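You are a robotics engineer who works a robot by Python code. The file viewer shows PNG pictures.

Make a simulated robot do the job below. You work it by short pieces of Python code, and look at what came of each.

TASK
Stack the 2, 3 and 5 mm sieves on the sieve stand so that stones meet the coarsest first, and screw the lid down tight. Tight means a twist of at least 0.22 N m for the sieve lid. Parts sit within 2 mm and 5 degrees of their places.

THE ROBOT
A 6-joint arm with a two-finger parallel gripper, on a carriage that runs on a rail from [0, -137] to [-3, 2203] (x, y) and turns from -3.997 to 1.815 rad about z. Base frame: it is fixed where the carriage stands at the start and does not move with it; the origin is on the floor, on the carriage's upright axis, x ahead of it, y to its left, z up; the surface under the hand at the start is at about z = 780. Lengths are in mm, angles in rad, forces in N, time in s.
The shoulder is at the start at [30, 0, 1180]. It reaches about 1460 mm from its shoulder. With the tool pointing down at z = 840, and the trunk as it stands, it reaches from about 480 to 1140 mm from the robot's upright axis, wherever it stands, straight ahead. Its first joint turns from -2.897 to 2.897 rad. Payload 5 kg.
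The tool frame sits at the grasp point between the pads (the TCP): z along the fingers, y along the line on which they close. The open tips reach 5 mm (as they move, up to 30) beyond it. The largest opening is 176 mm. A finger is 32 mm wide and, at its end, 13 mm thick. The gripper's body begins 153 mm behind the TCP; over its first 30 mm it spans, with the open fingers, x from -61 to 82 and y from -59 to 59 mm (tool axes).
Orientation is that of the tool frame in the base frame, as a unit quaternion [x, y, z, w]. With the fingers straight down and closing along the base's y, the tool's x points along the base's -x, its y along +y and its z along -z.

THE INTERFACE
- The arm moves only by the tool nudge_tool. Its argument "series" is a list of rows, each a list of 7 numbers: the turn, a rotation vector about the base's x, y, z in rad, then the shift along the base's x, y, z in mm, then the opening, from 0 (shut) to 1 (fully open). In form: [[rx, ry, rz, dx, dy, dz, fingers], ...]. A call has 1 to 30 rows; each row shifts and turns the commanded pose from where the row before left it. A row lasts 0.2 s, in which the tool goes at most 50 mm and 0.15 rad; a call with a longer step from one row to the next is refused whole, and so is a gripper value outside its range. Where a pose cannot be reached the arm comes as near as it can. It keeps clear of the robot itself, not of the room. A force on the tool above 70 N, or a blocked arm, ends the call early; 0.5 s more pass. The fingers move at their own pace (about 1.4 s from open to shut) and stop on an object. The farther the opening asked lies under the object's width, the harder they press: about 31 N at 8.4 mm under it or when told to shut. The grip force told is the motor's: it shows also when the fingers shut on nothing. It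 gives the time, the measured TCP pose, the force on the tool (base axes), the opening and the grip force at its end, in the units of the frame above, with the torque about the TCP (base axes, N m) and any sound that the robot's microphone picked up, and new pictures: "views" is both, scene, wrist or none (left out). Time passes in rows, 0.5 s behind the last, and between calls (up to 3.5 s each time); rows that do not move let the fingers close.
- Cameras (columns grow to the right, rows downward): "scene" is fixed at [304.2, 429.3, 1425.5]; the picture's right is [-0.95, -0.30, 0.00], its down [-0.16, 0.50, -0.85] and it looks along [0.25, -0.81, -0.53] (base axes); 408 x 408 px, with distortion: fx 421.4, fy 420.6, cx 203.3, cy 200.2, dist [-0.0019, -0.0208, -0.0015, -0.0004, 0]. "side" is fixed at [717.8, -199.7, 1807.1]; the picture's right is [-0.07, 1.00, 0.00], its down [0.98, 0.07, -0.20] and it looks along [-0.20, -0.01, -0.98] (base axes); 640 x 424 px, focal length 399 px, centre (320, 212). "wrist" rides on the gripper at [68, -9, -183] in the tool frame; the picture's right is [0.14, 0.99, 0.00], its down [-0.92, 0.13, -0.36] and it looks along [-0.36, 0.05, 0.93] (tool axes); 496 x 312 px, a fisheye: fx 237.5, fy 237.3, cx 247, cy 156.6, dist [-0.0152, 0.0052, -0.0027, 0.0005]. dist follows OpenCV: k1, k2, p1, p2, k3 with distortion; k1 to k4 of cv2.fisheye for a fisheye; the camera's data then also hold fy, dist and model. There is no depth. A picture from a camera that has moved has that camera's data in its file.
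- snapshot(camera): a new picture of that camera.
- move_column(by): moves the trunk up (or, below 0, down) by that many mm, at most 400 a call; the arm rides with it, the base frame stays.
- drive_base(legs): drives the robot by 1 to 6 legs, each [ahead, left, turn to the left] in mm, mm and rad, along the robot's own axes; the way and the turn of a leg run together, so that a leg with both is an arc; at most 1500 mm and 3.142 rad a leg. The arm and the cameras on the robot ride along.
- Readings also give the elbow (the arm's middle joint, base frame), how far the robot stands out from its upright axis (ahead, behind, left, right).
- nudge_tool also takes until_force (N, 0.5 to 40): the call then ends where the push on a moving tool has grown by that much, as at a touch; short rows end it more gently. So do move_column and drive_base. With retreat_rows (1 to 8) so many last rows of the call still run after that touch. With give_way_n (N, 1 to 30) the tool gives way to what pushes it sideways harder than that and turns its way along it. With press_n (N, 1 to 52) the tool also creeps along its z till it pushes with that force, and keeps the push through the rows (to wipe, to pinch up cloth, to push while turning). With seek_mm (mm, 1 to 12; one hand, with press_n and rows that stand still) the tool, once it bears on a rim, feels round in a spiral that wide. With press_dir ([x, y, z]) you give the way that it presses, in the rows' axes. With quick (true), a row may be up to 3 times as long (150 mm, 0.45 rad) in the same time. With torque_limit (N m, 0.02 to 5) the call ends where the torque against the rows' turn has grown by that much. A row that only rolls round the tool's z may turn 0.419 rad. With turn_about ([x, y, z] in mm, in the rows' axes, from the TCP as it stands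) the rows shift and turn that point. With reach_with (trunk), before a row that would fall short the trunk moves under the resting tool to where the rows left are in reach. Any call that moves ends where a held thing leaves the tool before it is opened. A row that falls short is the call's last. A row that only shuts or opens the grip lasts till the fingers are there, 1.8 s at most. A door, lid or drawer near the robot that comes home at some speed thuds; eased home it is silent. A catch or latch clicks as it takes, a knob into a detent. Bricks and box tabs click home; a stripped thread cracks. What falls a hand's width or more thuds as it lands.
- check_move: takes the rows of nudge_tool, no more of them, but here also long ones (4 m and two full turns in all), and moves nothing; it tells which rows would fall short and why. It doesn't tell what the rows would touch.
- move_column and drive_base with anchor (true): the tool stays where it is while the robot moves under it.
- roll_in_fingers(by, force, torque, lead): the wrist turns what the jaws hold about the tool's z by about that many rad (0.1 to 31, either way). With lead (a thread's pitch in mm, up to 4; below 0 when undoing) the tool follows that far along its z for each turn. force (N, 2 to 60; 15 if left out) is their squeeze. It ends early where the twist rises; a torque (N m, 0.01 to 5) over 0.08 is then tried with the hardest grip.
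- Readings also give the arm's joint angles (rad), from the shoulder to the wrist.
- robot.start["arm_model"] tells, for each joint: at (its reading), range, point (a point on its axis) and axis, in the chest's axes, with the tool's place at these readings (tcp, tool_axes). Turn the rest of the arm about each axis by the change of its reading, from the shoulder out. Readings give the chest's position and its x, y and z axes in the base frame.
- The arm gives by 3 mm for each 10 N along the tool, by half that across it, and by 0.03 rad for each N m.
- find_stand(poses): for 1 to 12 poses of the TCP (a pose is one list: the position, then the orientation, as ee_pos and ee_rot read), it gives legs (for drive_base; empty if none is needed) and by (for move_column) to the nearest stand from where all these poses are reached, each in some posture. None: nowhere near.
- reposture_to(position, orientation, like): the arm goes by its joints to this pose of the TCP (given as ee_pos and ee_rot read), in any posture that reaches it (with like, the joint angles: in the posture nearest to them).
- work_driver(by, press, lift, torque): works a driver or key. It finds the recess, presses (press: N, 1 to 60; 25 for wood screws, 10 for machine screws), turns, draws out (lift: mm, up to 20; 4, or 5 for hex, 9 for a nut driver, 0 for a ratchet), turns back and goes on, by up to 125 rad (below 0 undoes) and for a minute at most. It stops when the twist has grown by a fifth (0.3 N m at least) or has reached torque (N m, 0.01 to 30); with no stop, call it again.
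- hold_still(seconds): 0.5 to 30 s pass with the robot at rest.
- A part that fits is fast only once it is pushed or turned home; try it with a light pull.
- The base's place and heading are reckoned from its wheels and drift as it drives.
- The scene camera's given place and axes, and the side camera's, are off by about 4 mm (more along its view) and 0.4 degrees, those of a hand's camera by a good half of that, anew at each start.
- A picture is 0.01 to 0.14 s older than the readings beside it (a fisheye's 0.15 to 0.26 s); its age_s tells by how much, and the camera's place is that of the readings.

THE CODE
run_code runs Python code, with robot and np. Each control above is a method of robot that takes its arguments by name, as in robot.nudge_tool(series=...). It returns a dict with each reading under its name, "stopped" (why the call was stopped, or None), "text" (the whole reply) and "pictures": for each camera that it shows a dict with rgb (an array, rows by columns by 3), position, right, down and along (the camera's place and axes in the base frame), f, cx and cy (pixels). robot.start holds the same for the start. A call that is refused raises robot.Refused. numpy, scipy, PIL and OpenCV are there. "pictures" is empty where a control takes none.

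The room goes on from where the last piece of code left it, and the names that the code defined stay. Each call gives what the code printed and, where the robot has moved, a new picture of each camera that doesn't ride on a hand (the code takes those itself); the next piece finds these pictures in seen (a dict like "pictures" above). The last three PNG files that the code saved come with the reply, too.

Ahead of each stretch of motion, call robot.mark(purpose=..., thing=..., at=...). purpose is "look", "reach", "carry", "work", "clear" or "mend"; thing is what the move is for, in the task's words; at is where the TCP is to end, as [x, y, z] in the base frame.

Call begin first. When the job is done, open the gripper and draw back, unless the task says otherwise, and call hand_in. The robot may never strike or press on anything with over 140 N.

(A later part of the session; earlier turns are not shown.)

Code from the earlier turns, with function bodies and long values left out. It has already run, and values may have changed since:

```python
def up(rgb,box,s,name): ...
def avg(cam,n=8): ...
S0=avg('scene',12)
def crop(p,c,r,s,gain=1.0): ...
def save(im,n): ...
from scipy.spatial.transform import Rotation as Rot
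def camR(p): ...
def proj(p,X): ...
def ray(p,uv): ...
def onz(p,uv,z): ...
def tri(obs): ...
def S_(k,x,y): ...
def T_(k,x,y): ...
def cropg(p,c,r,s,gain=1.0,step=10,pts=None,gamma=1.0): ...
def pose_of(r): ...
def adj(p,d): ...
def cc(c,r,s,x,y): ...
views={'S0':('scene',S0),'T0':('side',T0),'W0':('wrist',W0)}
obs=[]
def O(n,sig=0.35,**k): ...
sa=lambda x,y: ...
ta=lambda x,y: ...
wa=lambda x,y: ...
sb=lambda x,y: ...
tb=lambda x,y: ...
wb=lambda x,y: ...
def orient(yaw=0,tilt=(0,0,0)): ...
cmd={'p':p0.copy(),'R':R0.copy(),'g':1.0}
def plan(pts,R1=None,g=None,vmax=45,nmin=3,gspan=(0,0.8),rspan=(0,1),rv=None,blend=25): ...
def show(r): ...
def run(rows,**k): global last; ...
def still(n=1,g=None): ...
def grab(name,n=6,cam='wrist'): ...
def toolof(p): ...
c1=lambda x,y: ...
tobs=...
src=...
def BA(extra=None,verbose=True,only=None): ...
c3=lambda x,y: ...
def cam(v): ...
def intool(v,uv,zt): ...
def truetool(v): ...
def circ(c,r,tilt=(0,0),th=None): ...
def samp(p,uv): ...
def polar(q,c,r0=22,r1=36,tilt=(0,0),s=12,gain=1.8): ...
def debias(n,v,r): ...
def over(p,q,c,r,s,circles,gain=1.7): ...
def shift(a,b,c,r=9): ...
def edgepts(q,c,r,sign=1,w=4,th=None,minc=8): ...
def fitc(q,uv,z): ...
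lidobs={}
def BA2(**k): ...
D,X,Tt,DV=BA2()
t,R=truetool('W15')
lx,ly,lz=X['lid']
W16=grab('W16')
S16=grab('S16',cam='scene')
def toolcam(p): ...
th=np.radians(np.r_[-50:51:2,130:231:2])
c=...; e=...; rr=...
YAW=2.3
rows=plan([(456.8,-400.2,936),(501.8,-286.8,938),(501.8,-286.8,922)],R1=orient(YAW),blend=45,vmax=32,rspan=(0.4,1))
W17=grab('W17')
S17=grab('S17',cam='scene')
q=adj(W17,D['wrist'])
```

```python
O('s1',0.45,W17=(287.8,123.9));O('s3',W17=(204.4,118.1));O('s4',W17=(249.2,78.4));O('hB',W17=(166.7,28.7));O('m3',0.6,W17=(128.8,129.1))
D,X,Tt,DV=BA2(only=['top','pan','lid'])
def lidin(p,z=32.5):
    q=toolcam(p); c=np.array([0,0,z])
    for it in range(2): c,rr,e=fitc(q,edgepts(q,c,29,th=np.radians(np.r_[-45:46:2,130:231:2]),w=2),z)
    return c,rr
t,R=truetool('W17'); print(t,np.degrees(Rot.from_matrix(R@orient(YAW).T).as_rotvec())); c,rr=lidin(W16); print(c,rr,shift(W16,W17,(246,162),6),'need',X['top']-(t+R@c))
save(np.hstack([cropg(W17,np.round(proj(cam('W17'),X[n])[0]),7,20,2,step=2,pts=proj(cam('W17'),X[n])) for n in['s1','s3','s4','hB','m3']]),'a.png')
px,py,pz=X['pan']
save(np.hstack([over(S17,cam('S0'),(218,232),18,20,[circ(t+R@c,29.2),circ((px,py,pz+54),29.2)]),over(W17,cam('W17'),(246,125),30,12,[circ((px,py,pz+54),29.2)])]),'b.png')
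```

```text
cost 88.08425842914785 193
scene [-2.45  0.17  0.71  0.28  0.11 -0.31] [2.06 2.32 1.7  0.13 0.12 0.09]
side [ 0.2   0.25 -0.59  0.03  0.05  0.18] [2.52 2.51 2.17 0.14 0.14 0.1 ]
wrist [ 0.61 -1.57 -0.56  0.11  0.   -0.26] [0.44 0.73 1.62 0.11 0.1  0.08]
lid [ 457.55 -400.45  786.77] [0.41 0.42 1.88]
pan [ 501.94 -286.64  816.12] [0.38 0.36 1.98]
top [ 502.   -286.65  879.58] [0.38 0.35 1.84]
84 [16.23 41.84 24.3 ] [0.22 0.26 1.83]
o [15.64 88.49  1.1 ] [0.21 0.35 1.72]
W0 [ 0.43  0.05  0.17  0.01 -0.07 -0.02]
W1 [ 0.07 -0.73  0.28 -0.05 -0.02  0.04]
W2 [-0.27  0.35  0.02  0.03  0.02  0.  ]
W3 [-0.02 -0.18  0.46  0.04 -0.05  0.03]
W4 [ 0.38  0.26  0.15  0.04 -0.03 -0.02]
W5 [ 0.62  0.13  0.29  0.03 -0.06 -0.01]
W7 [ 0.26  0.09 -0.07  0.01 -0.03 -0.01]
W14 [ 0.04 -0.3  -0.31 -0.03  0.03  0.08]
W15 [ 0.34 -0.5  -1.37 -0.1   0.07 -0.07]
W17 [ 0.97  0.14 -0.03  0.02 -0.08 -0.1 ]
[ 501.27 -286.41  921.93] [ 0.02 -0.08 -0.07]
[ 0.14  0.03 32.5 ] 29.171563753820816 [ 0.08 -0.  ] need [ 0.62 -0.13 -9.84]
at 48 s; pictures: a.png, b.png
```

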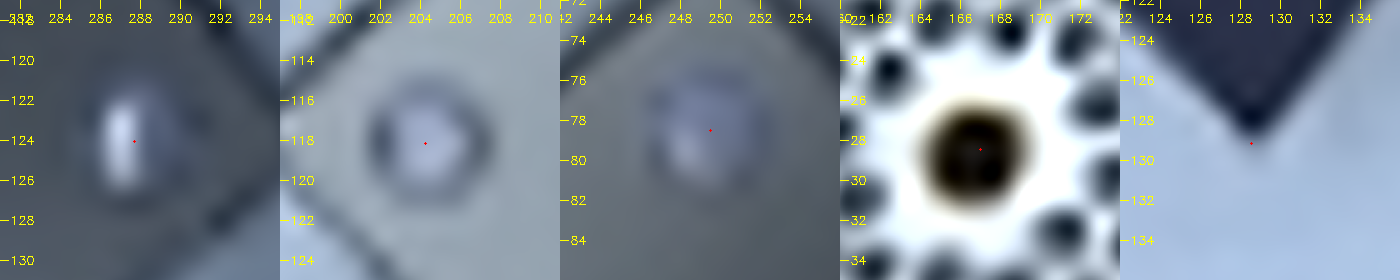

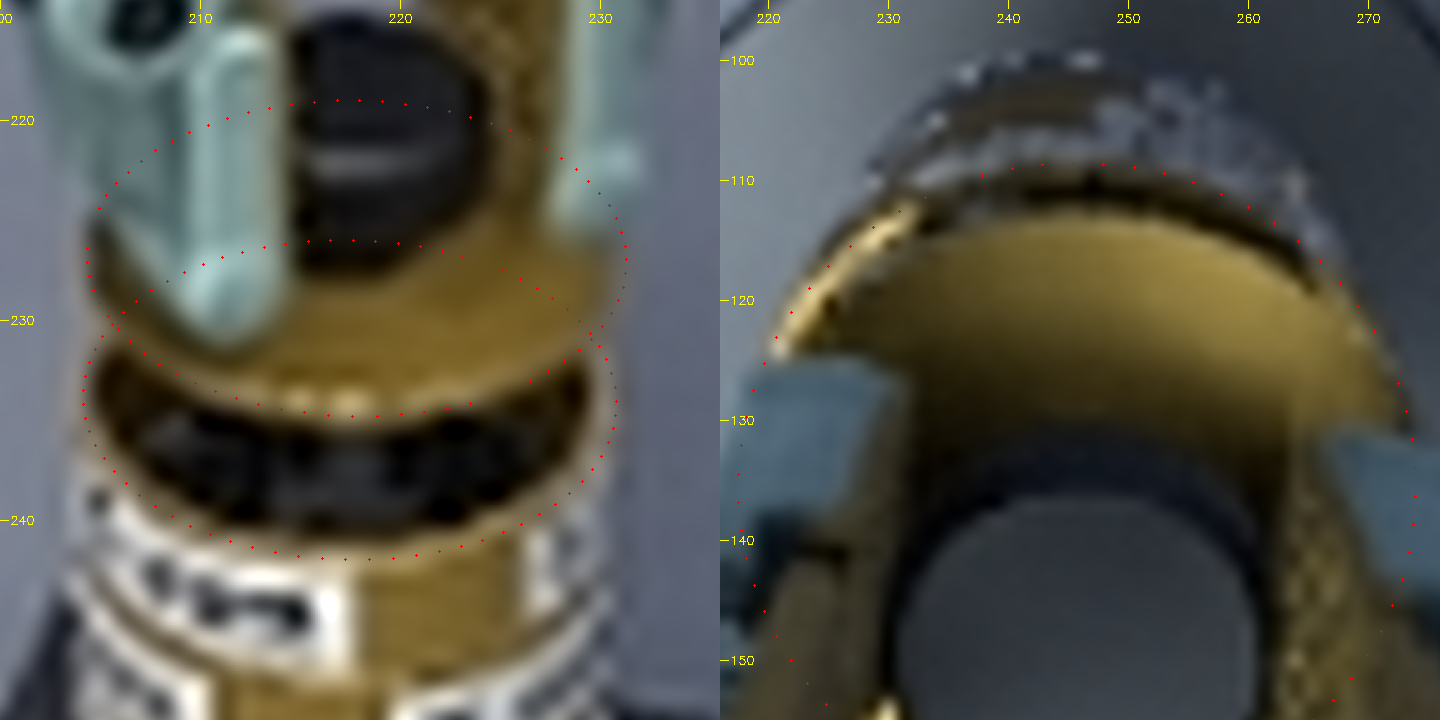

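```python
g=cmd['g']
rows=[[0,0,0,0.6,-0.1,-2,g],[0,0,0,0,0,-2,g]]+[[0,0,0,0,0,-1.2,g]]*12
r=run(rows,until_force=4)
W18=grab('W18'); S18=grab('S18',cam='scene'); print(toolof(W18)[0]); print(shift(W17,W18,(246,162),6),shift(W17,W18,(246,135),5))
save(np.hstack([cropg(W18,(247,125),60,6,1.7),cropg(S18,(218,232),24,15,1.7)]),'a.png')
```

```text
t 49.7 pos [ 501.2 -286.3  912.6] cmd [ 501.2 -286.3  912.6] rot(deg) [  0.     0.   131.95] F [-0.2, 0.7, -0.3] M [0.05, 0.07, 0.0] open 29.9 25.4 stop stopped in row 8: the force on the tool changed by as much as was asked; the commanded pose now lies on the row's line, as far along as the tool got J [0.546, 0.593, 0.0, 2.32, 0.0, 0.23, -2.848]
    ["joints allow a turn about the tool's z of: [5.76, -0.175]", "stopped in row 8: the force on the tool changed by as much as was asked; the commanded pose now lies on the row's line, as far along as the tool got"]
mount [  68.71   -8.83 -182.5 ] [ 0.09  0.04 -0.15]
[ 501.4  -286.65  912.21]
[-0.04  0.01] [-0.35 -0.02]
at 50 s; pictures: scene, side, a.png
```

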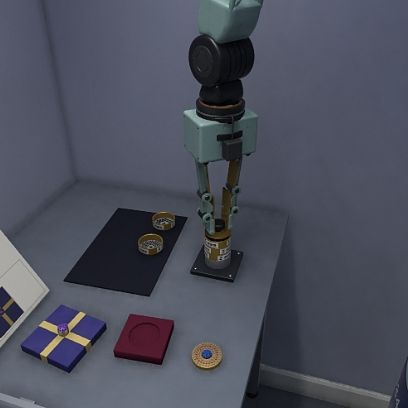

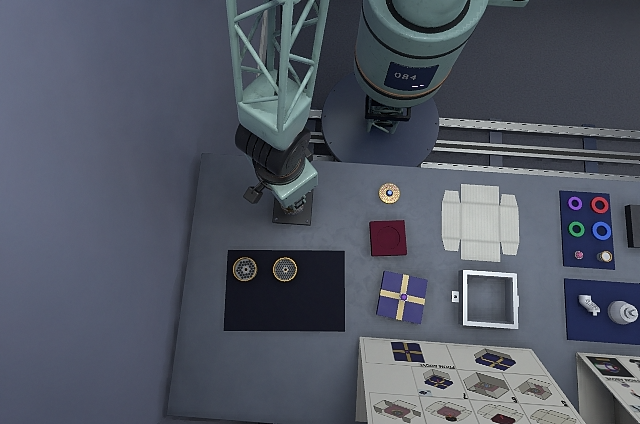

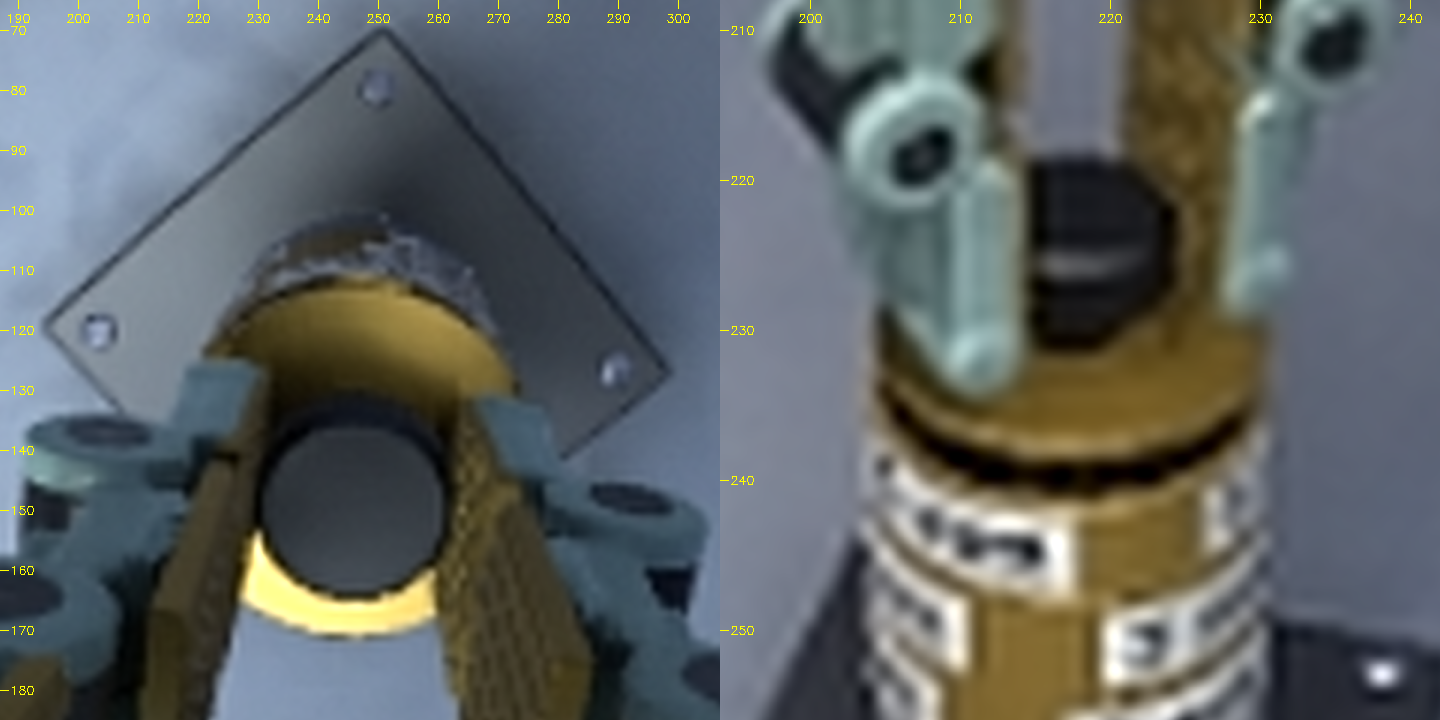

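```python
robot.mark(purpose='work',thing='sieve lid',at=[502,-286.7,906])
st=[0.1,0.2]+[0.3]*17+[0.2,0.1]
rows=[[0,0,-a,0,0,0,g] for a in st]
r=run(rows,press_n=4,torque_limit=0.15)
W19=grab('W19'); S19=grab('S19',cam='scene'); print(toolof(W19)[0]); print(shift(W18,W19,(246,162),6),shift(W18,W19,(246,135),5))
save(np.hstack([cropg(W19,(247,125),60,6,1.7),cropg(S19,(218,232),24,15,1.7)]),'a.png')
```

```text
t 55.7 pos [ 500.1 -286.7  908. ] cmd [ 501.2 -286.3  912.6] rot(deg) [  0.33  -0.17 165.41] F [-5.1, 2.5, 3.4] M [0.02, 0.11, 0.02] open 29.7 25.7 stop None J [0.548, 0.602, 0.0, 2.318, 0.005, 0.227, 2.845]
    ["joints allow a turn about the tool's z of: [0.175, -5.76]"]
mount [  68.61   -9.24 -182.68] [-0.11  0.1  -0.05]
[ 501.15 -286.31  907.54]
[-0.12  0.1 ] [5.37 3.51]
at 56 s; pictures: scene, side, a.png
```

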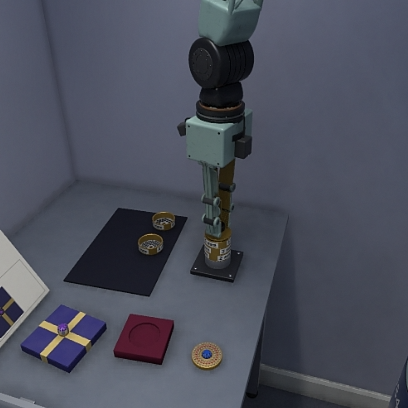

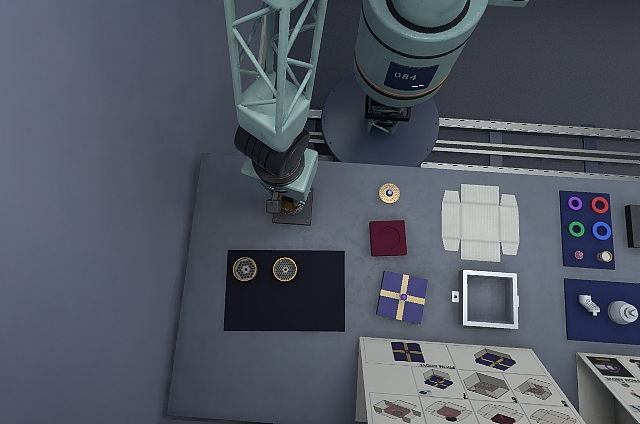

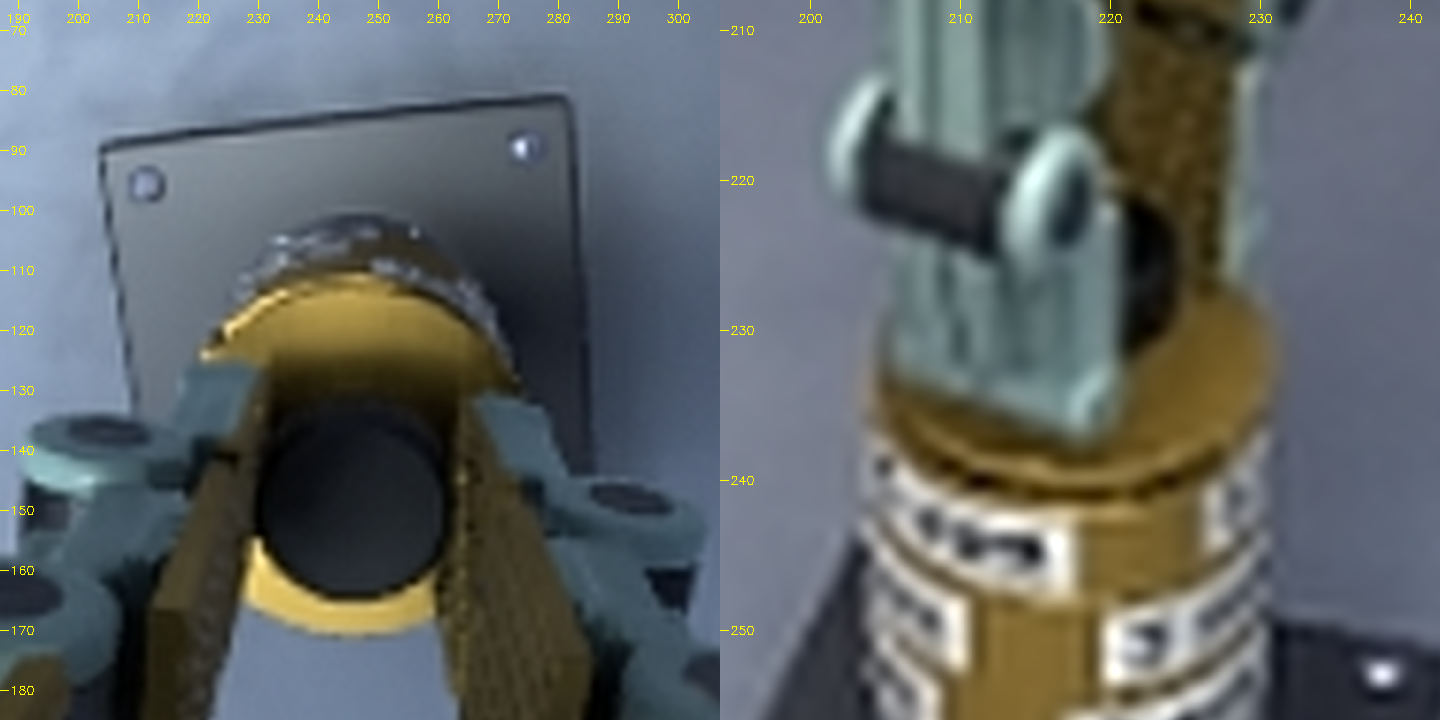

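```python
r=robot.roll_in_fingers(by=9.0,force=15,torque=0.33,lead=3.0); last=r; print(r['text'])
cmd['p'],cmd['R']=pose_of(r); cmd['g']=r['opening']/176
W20=grab('W20'); S20=grab('S20',cam='scene'); print(toolof(W20)[0])
save(np.hstack([cropg(W20,(247,125),60,6,1.7),cropg(S20,(218,232),24,15,1.7)]),'a.png')
```

```text
clock: 80.8
ee_pos: [500.8, -288.7, 906.2]
ee_rot: [0.997, 0.08, -0.005, 0.002]
force: [-0.1, -0.8, -0.4]
mean force: [0.37, -0.14, -0.01]
moment: [-0.01, -0.02, 0.0]
opening: 44.6
grasp_force: 0.1
joint angles: [0.543, 0.606, 0.0, 2.318, -0.04, 0.223, 2.478]
elbow: [376.7, -209.8, 1686.7]
trunk travel left (down, up): [-147.0, 203.0]
robot x, y, heading: [0.3, 1.9, 0.003]
stands out: [590.0, 247.0, 2433.0, 368.0]
chest position: [-0.2, -0.2, 1179.9]
chest axes: [[1.0, 0.0, 0.0], [0.0, 1.0, 0.0], [0.0, 0.0, 1.0]]
fingers rolled: 9.006
strokes: 4
mount [  68.19  -11.8  -182.95] [-0.06 -0.01 -0.01]
[ 500.73 -285.87  906.07]
at 81 s; pictures: scene, side, a.png
```

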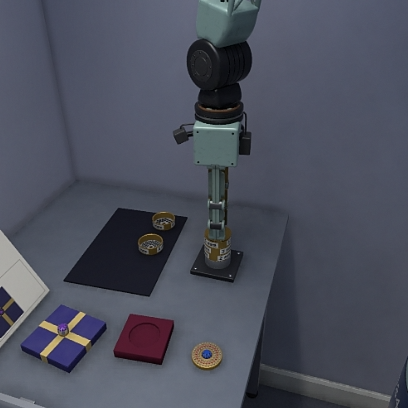

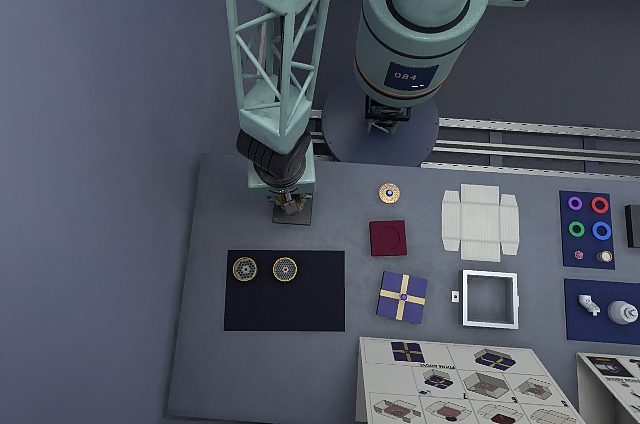

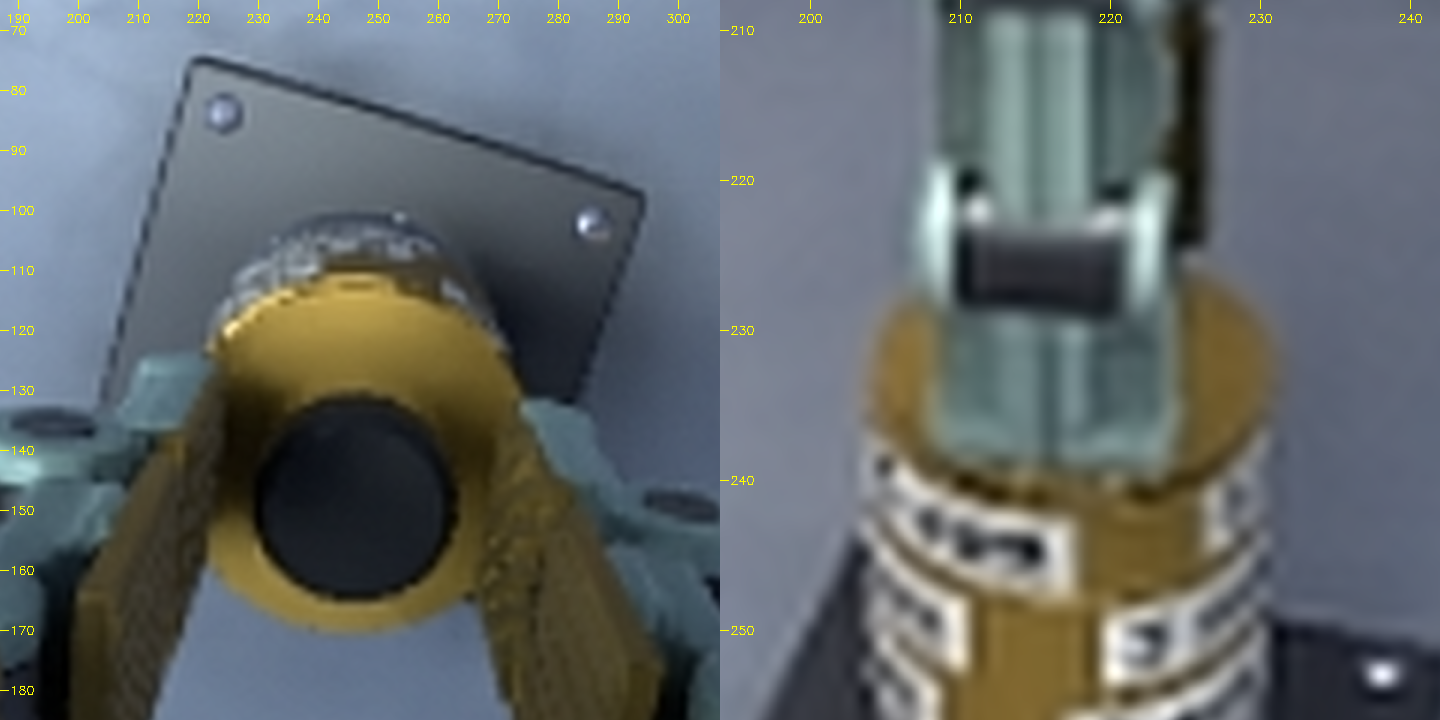

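```python
r=robot.roll_in_fingers(by=18.0,force=15,torque=0.33,lead=1.0); last=r; print(r['text'])
cmd['p'],cmd['R']=pose_of(r); cmd['g']=r['opening']/176
W21=grab('W21'); S21=grab('S21',cam='scene'); print(toolof(W21)[0])
save(np.hstack([cropg(W21,(247,125),60,6,1.7),cropg(S21,(218,232),24,15,1.7)]),'a.png')
```

```text
clock: 117.6
ee_pos: [499.2, -286.2, 903.8]
ee_rot: [0.199, 0.98, -0.003, -0.001]
force: [-0.9, -0.5, 0.6]
mean force: [0.27, 0.42, 0.3]
moment: [0.0, -0.04, -0.01]
opening: 44.6
grasp_force: 0.1
joint angles: [0.545, 0.607, 0.0, 2.323, -0.024, 0.209, -0.119]
elbow: [379.7, -212.3, 1685.3]
trunk travel left (down, up): [-147.0, 203.0]
robot x, y, heading: [0.3, 1.9, 0.003]
stands out: [568.0, 247.0, 2433.0, 368.0]
chest position: [-0.2, -0.2, 1179.9]
chest axes: [[1.0, 0.0, 0.0], [0.0, 1.0, 0.0], [0.0, 0.0, 1.0]]
fingers rolled: 11.013
strokes: 6
stopped: the twist at the wrist rose to the torque asked for
mount [  66.22   -9.49 -183.49] [ 0.   -0.05 -0.13]
[ 500.7  -287.17  904.3 ]
at 118 s; pictures: scene, side, a.png
```

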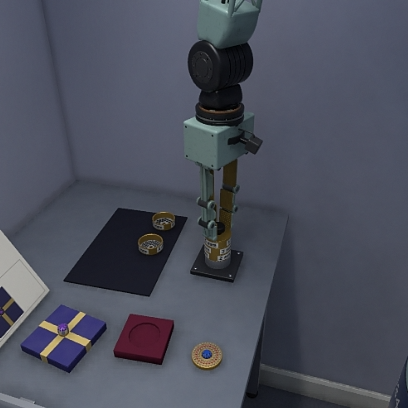

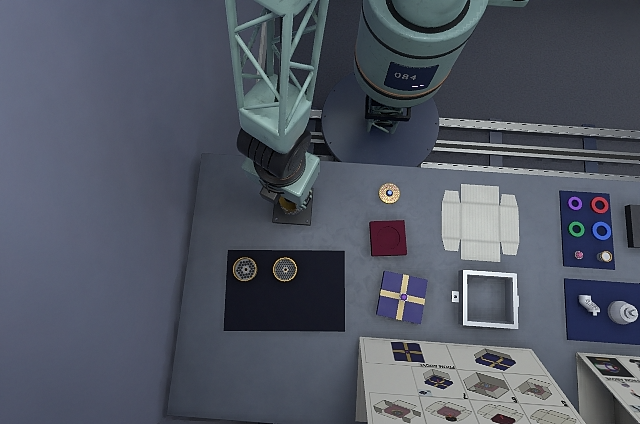

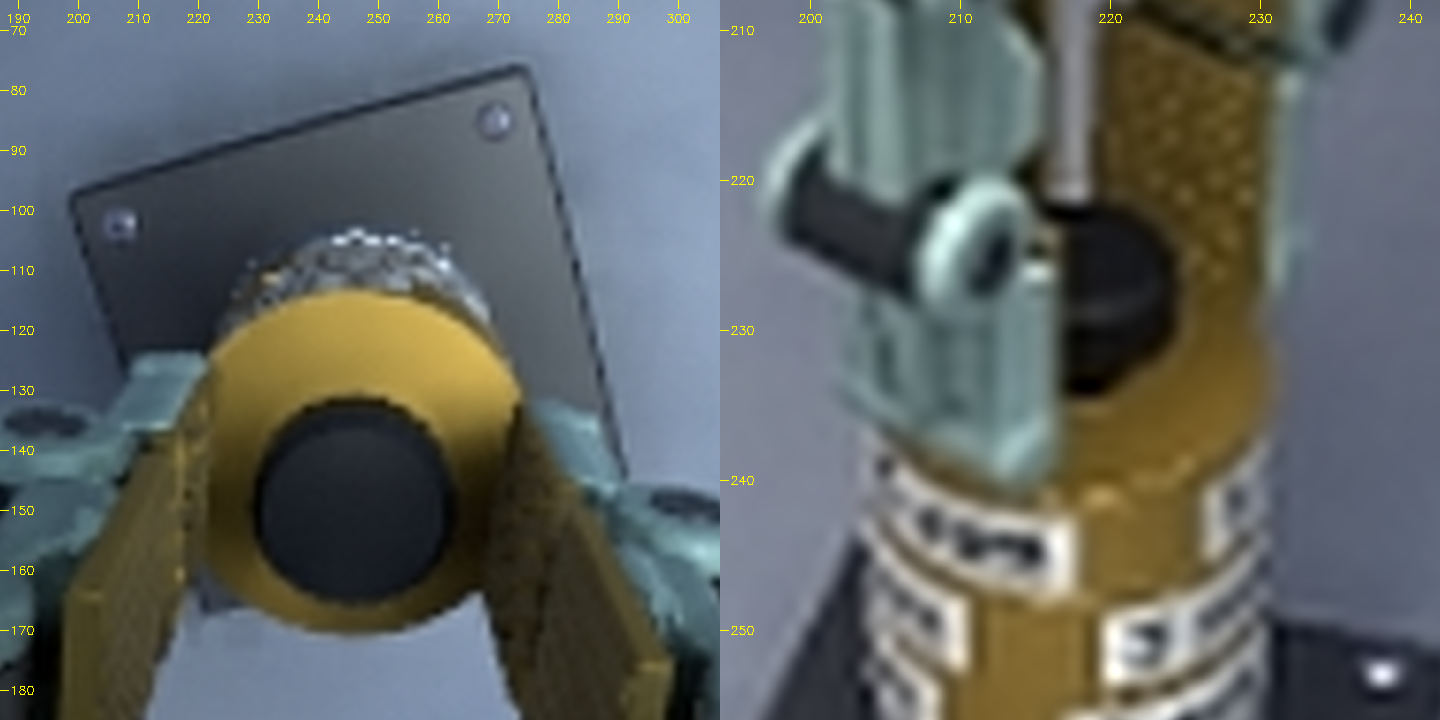

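```python
p=cmd['p'].copy()
robot.mark(purpose='clear',thing='sieve lid',at=[float(p[0]),float(p[1]),1030.])
r=run(plan([(p[0],p[1],1030)],g=80,vmax=35))
S22=grab('S22',10,cam='scene'); T22=grab('T22',10,cam='side'); W22=grab('W22')
save(np.hstack([over(S22,cam('S0'),(218,243),30,12,[circ((px,py,pz+k),29.2,th=np.radians(np.arange(20,200,6))) for k in(0,18,36,54)]+[circ((px,py,pz+56),29.2)]),crop(S22,(218,243),30,12,1.7)]),'a.png')
save(np.hstack([crop(S0,(150,280),130,2.7,1.5),crop(S22,(150,280),130,2.7,1.5)]),'b.png')
print([shift(S0,S22,c) for c in[(164,221),(150,244),(63,329),(206,354),(236,258)]])
```

```text
t 119.1 pos [ 499.7 -286.9 1030.3] cmd [ 499.2 -286.2 1030. ] rot(deg) [ -0.35   0.   -22.96] F [-1.0, -0.7, 0.0] M [0.03, 0.02, -0.02] open 80.4 0.0 stop None J [0.543, 0.4, 0.0, 2.264, -0.014, 0.476, -0.131]
    ["joints allow a turn about the tool's z of: [3.142, -2.793]"]
mount [  66.36   -7.99 -182.54] [-0.06 -0.09 -0.09]
[array([-0.02, -0.03]), array([-0.  , -0.01]), array([-0.,  0.]), array([-0.  , -0.01]), array([ 0.15, -0.07])]
at 119 s; pictures: scene, side, a.png, b.png
```

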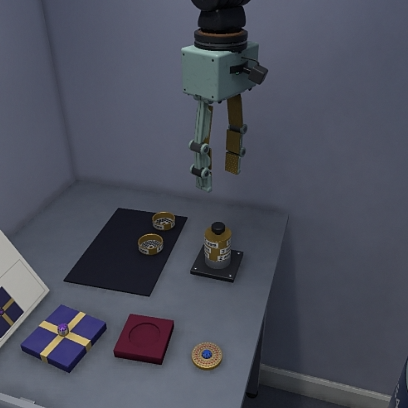

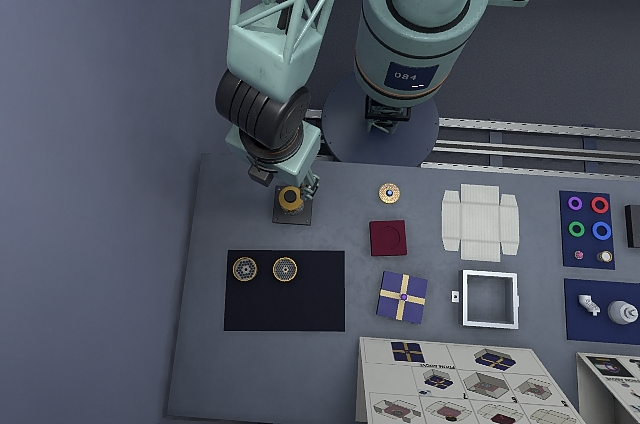

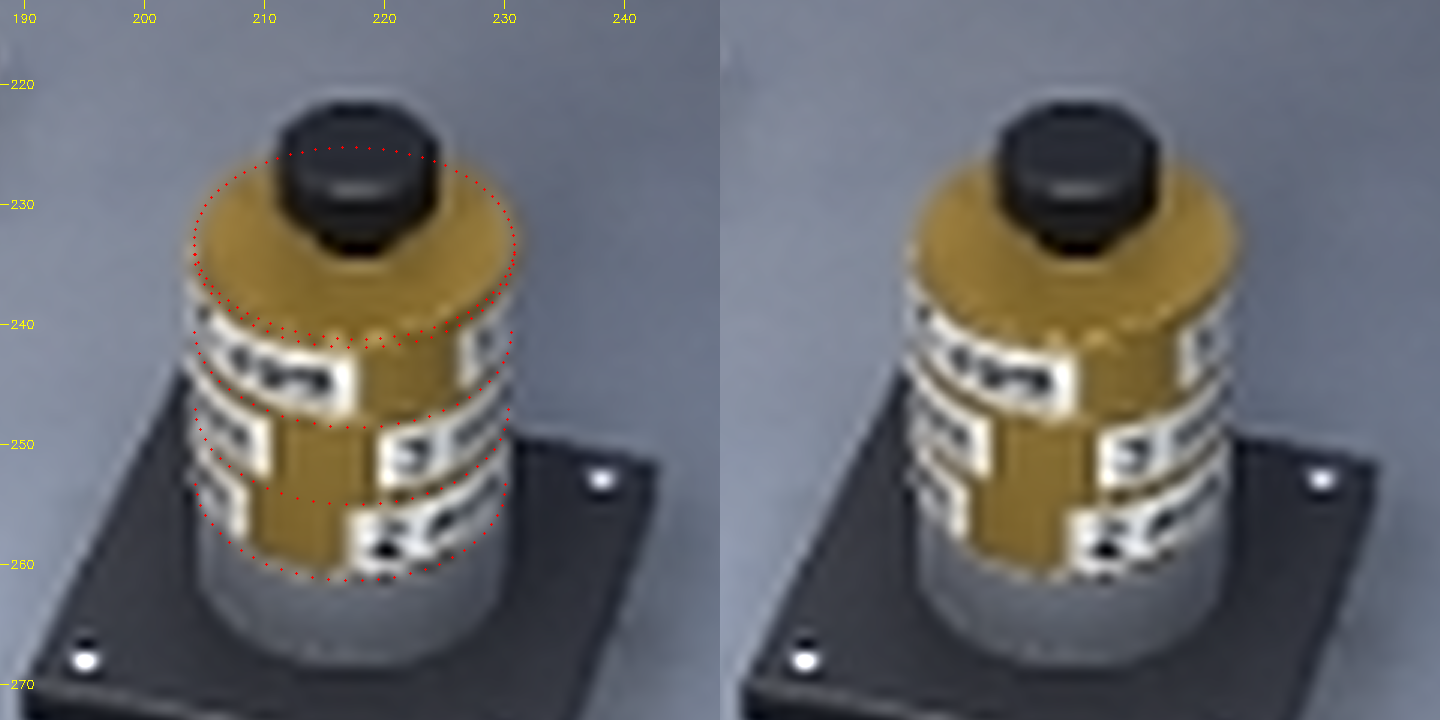

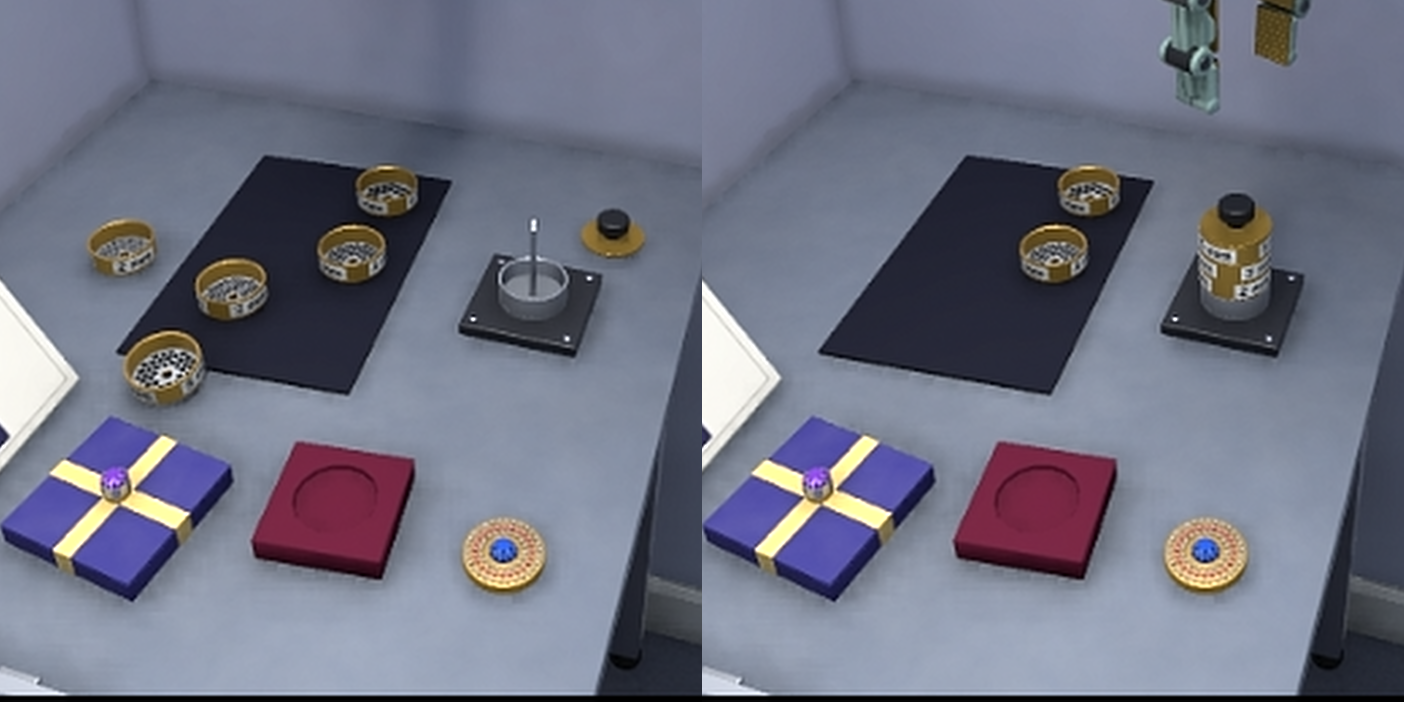

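Request:
hand_in()

```text
Handed in.
```

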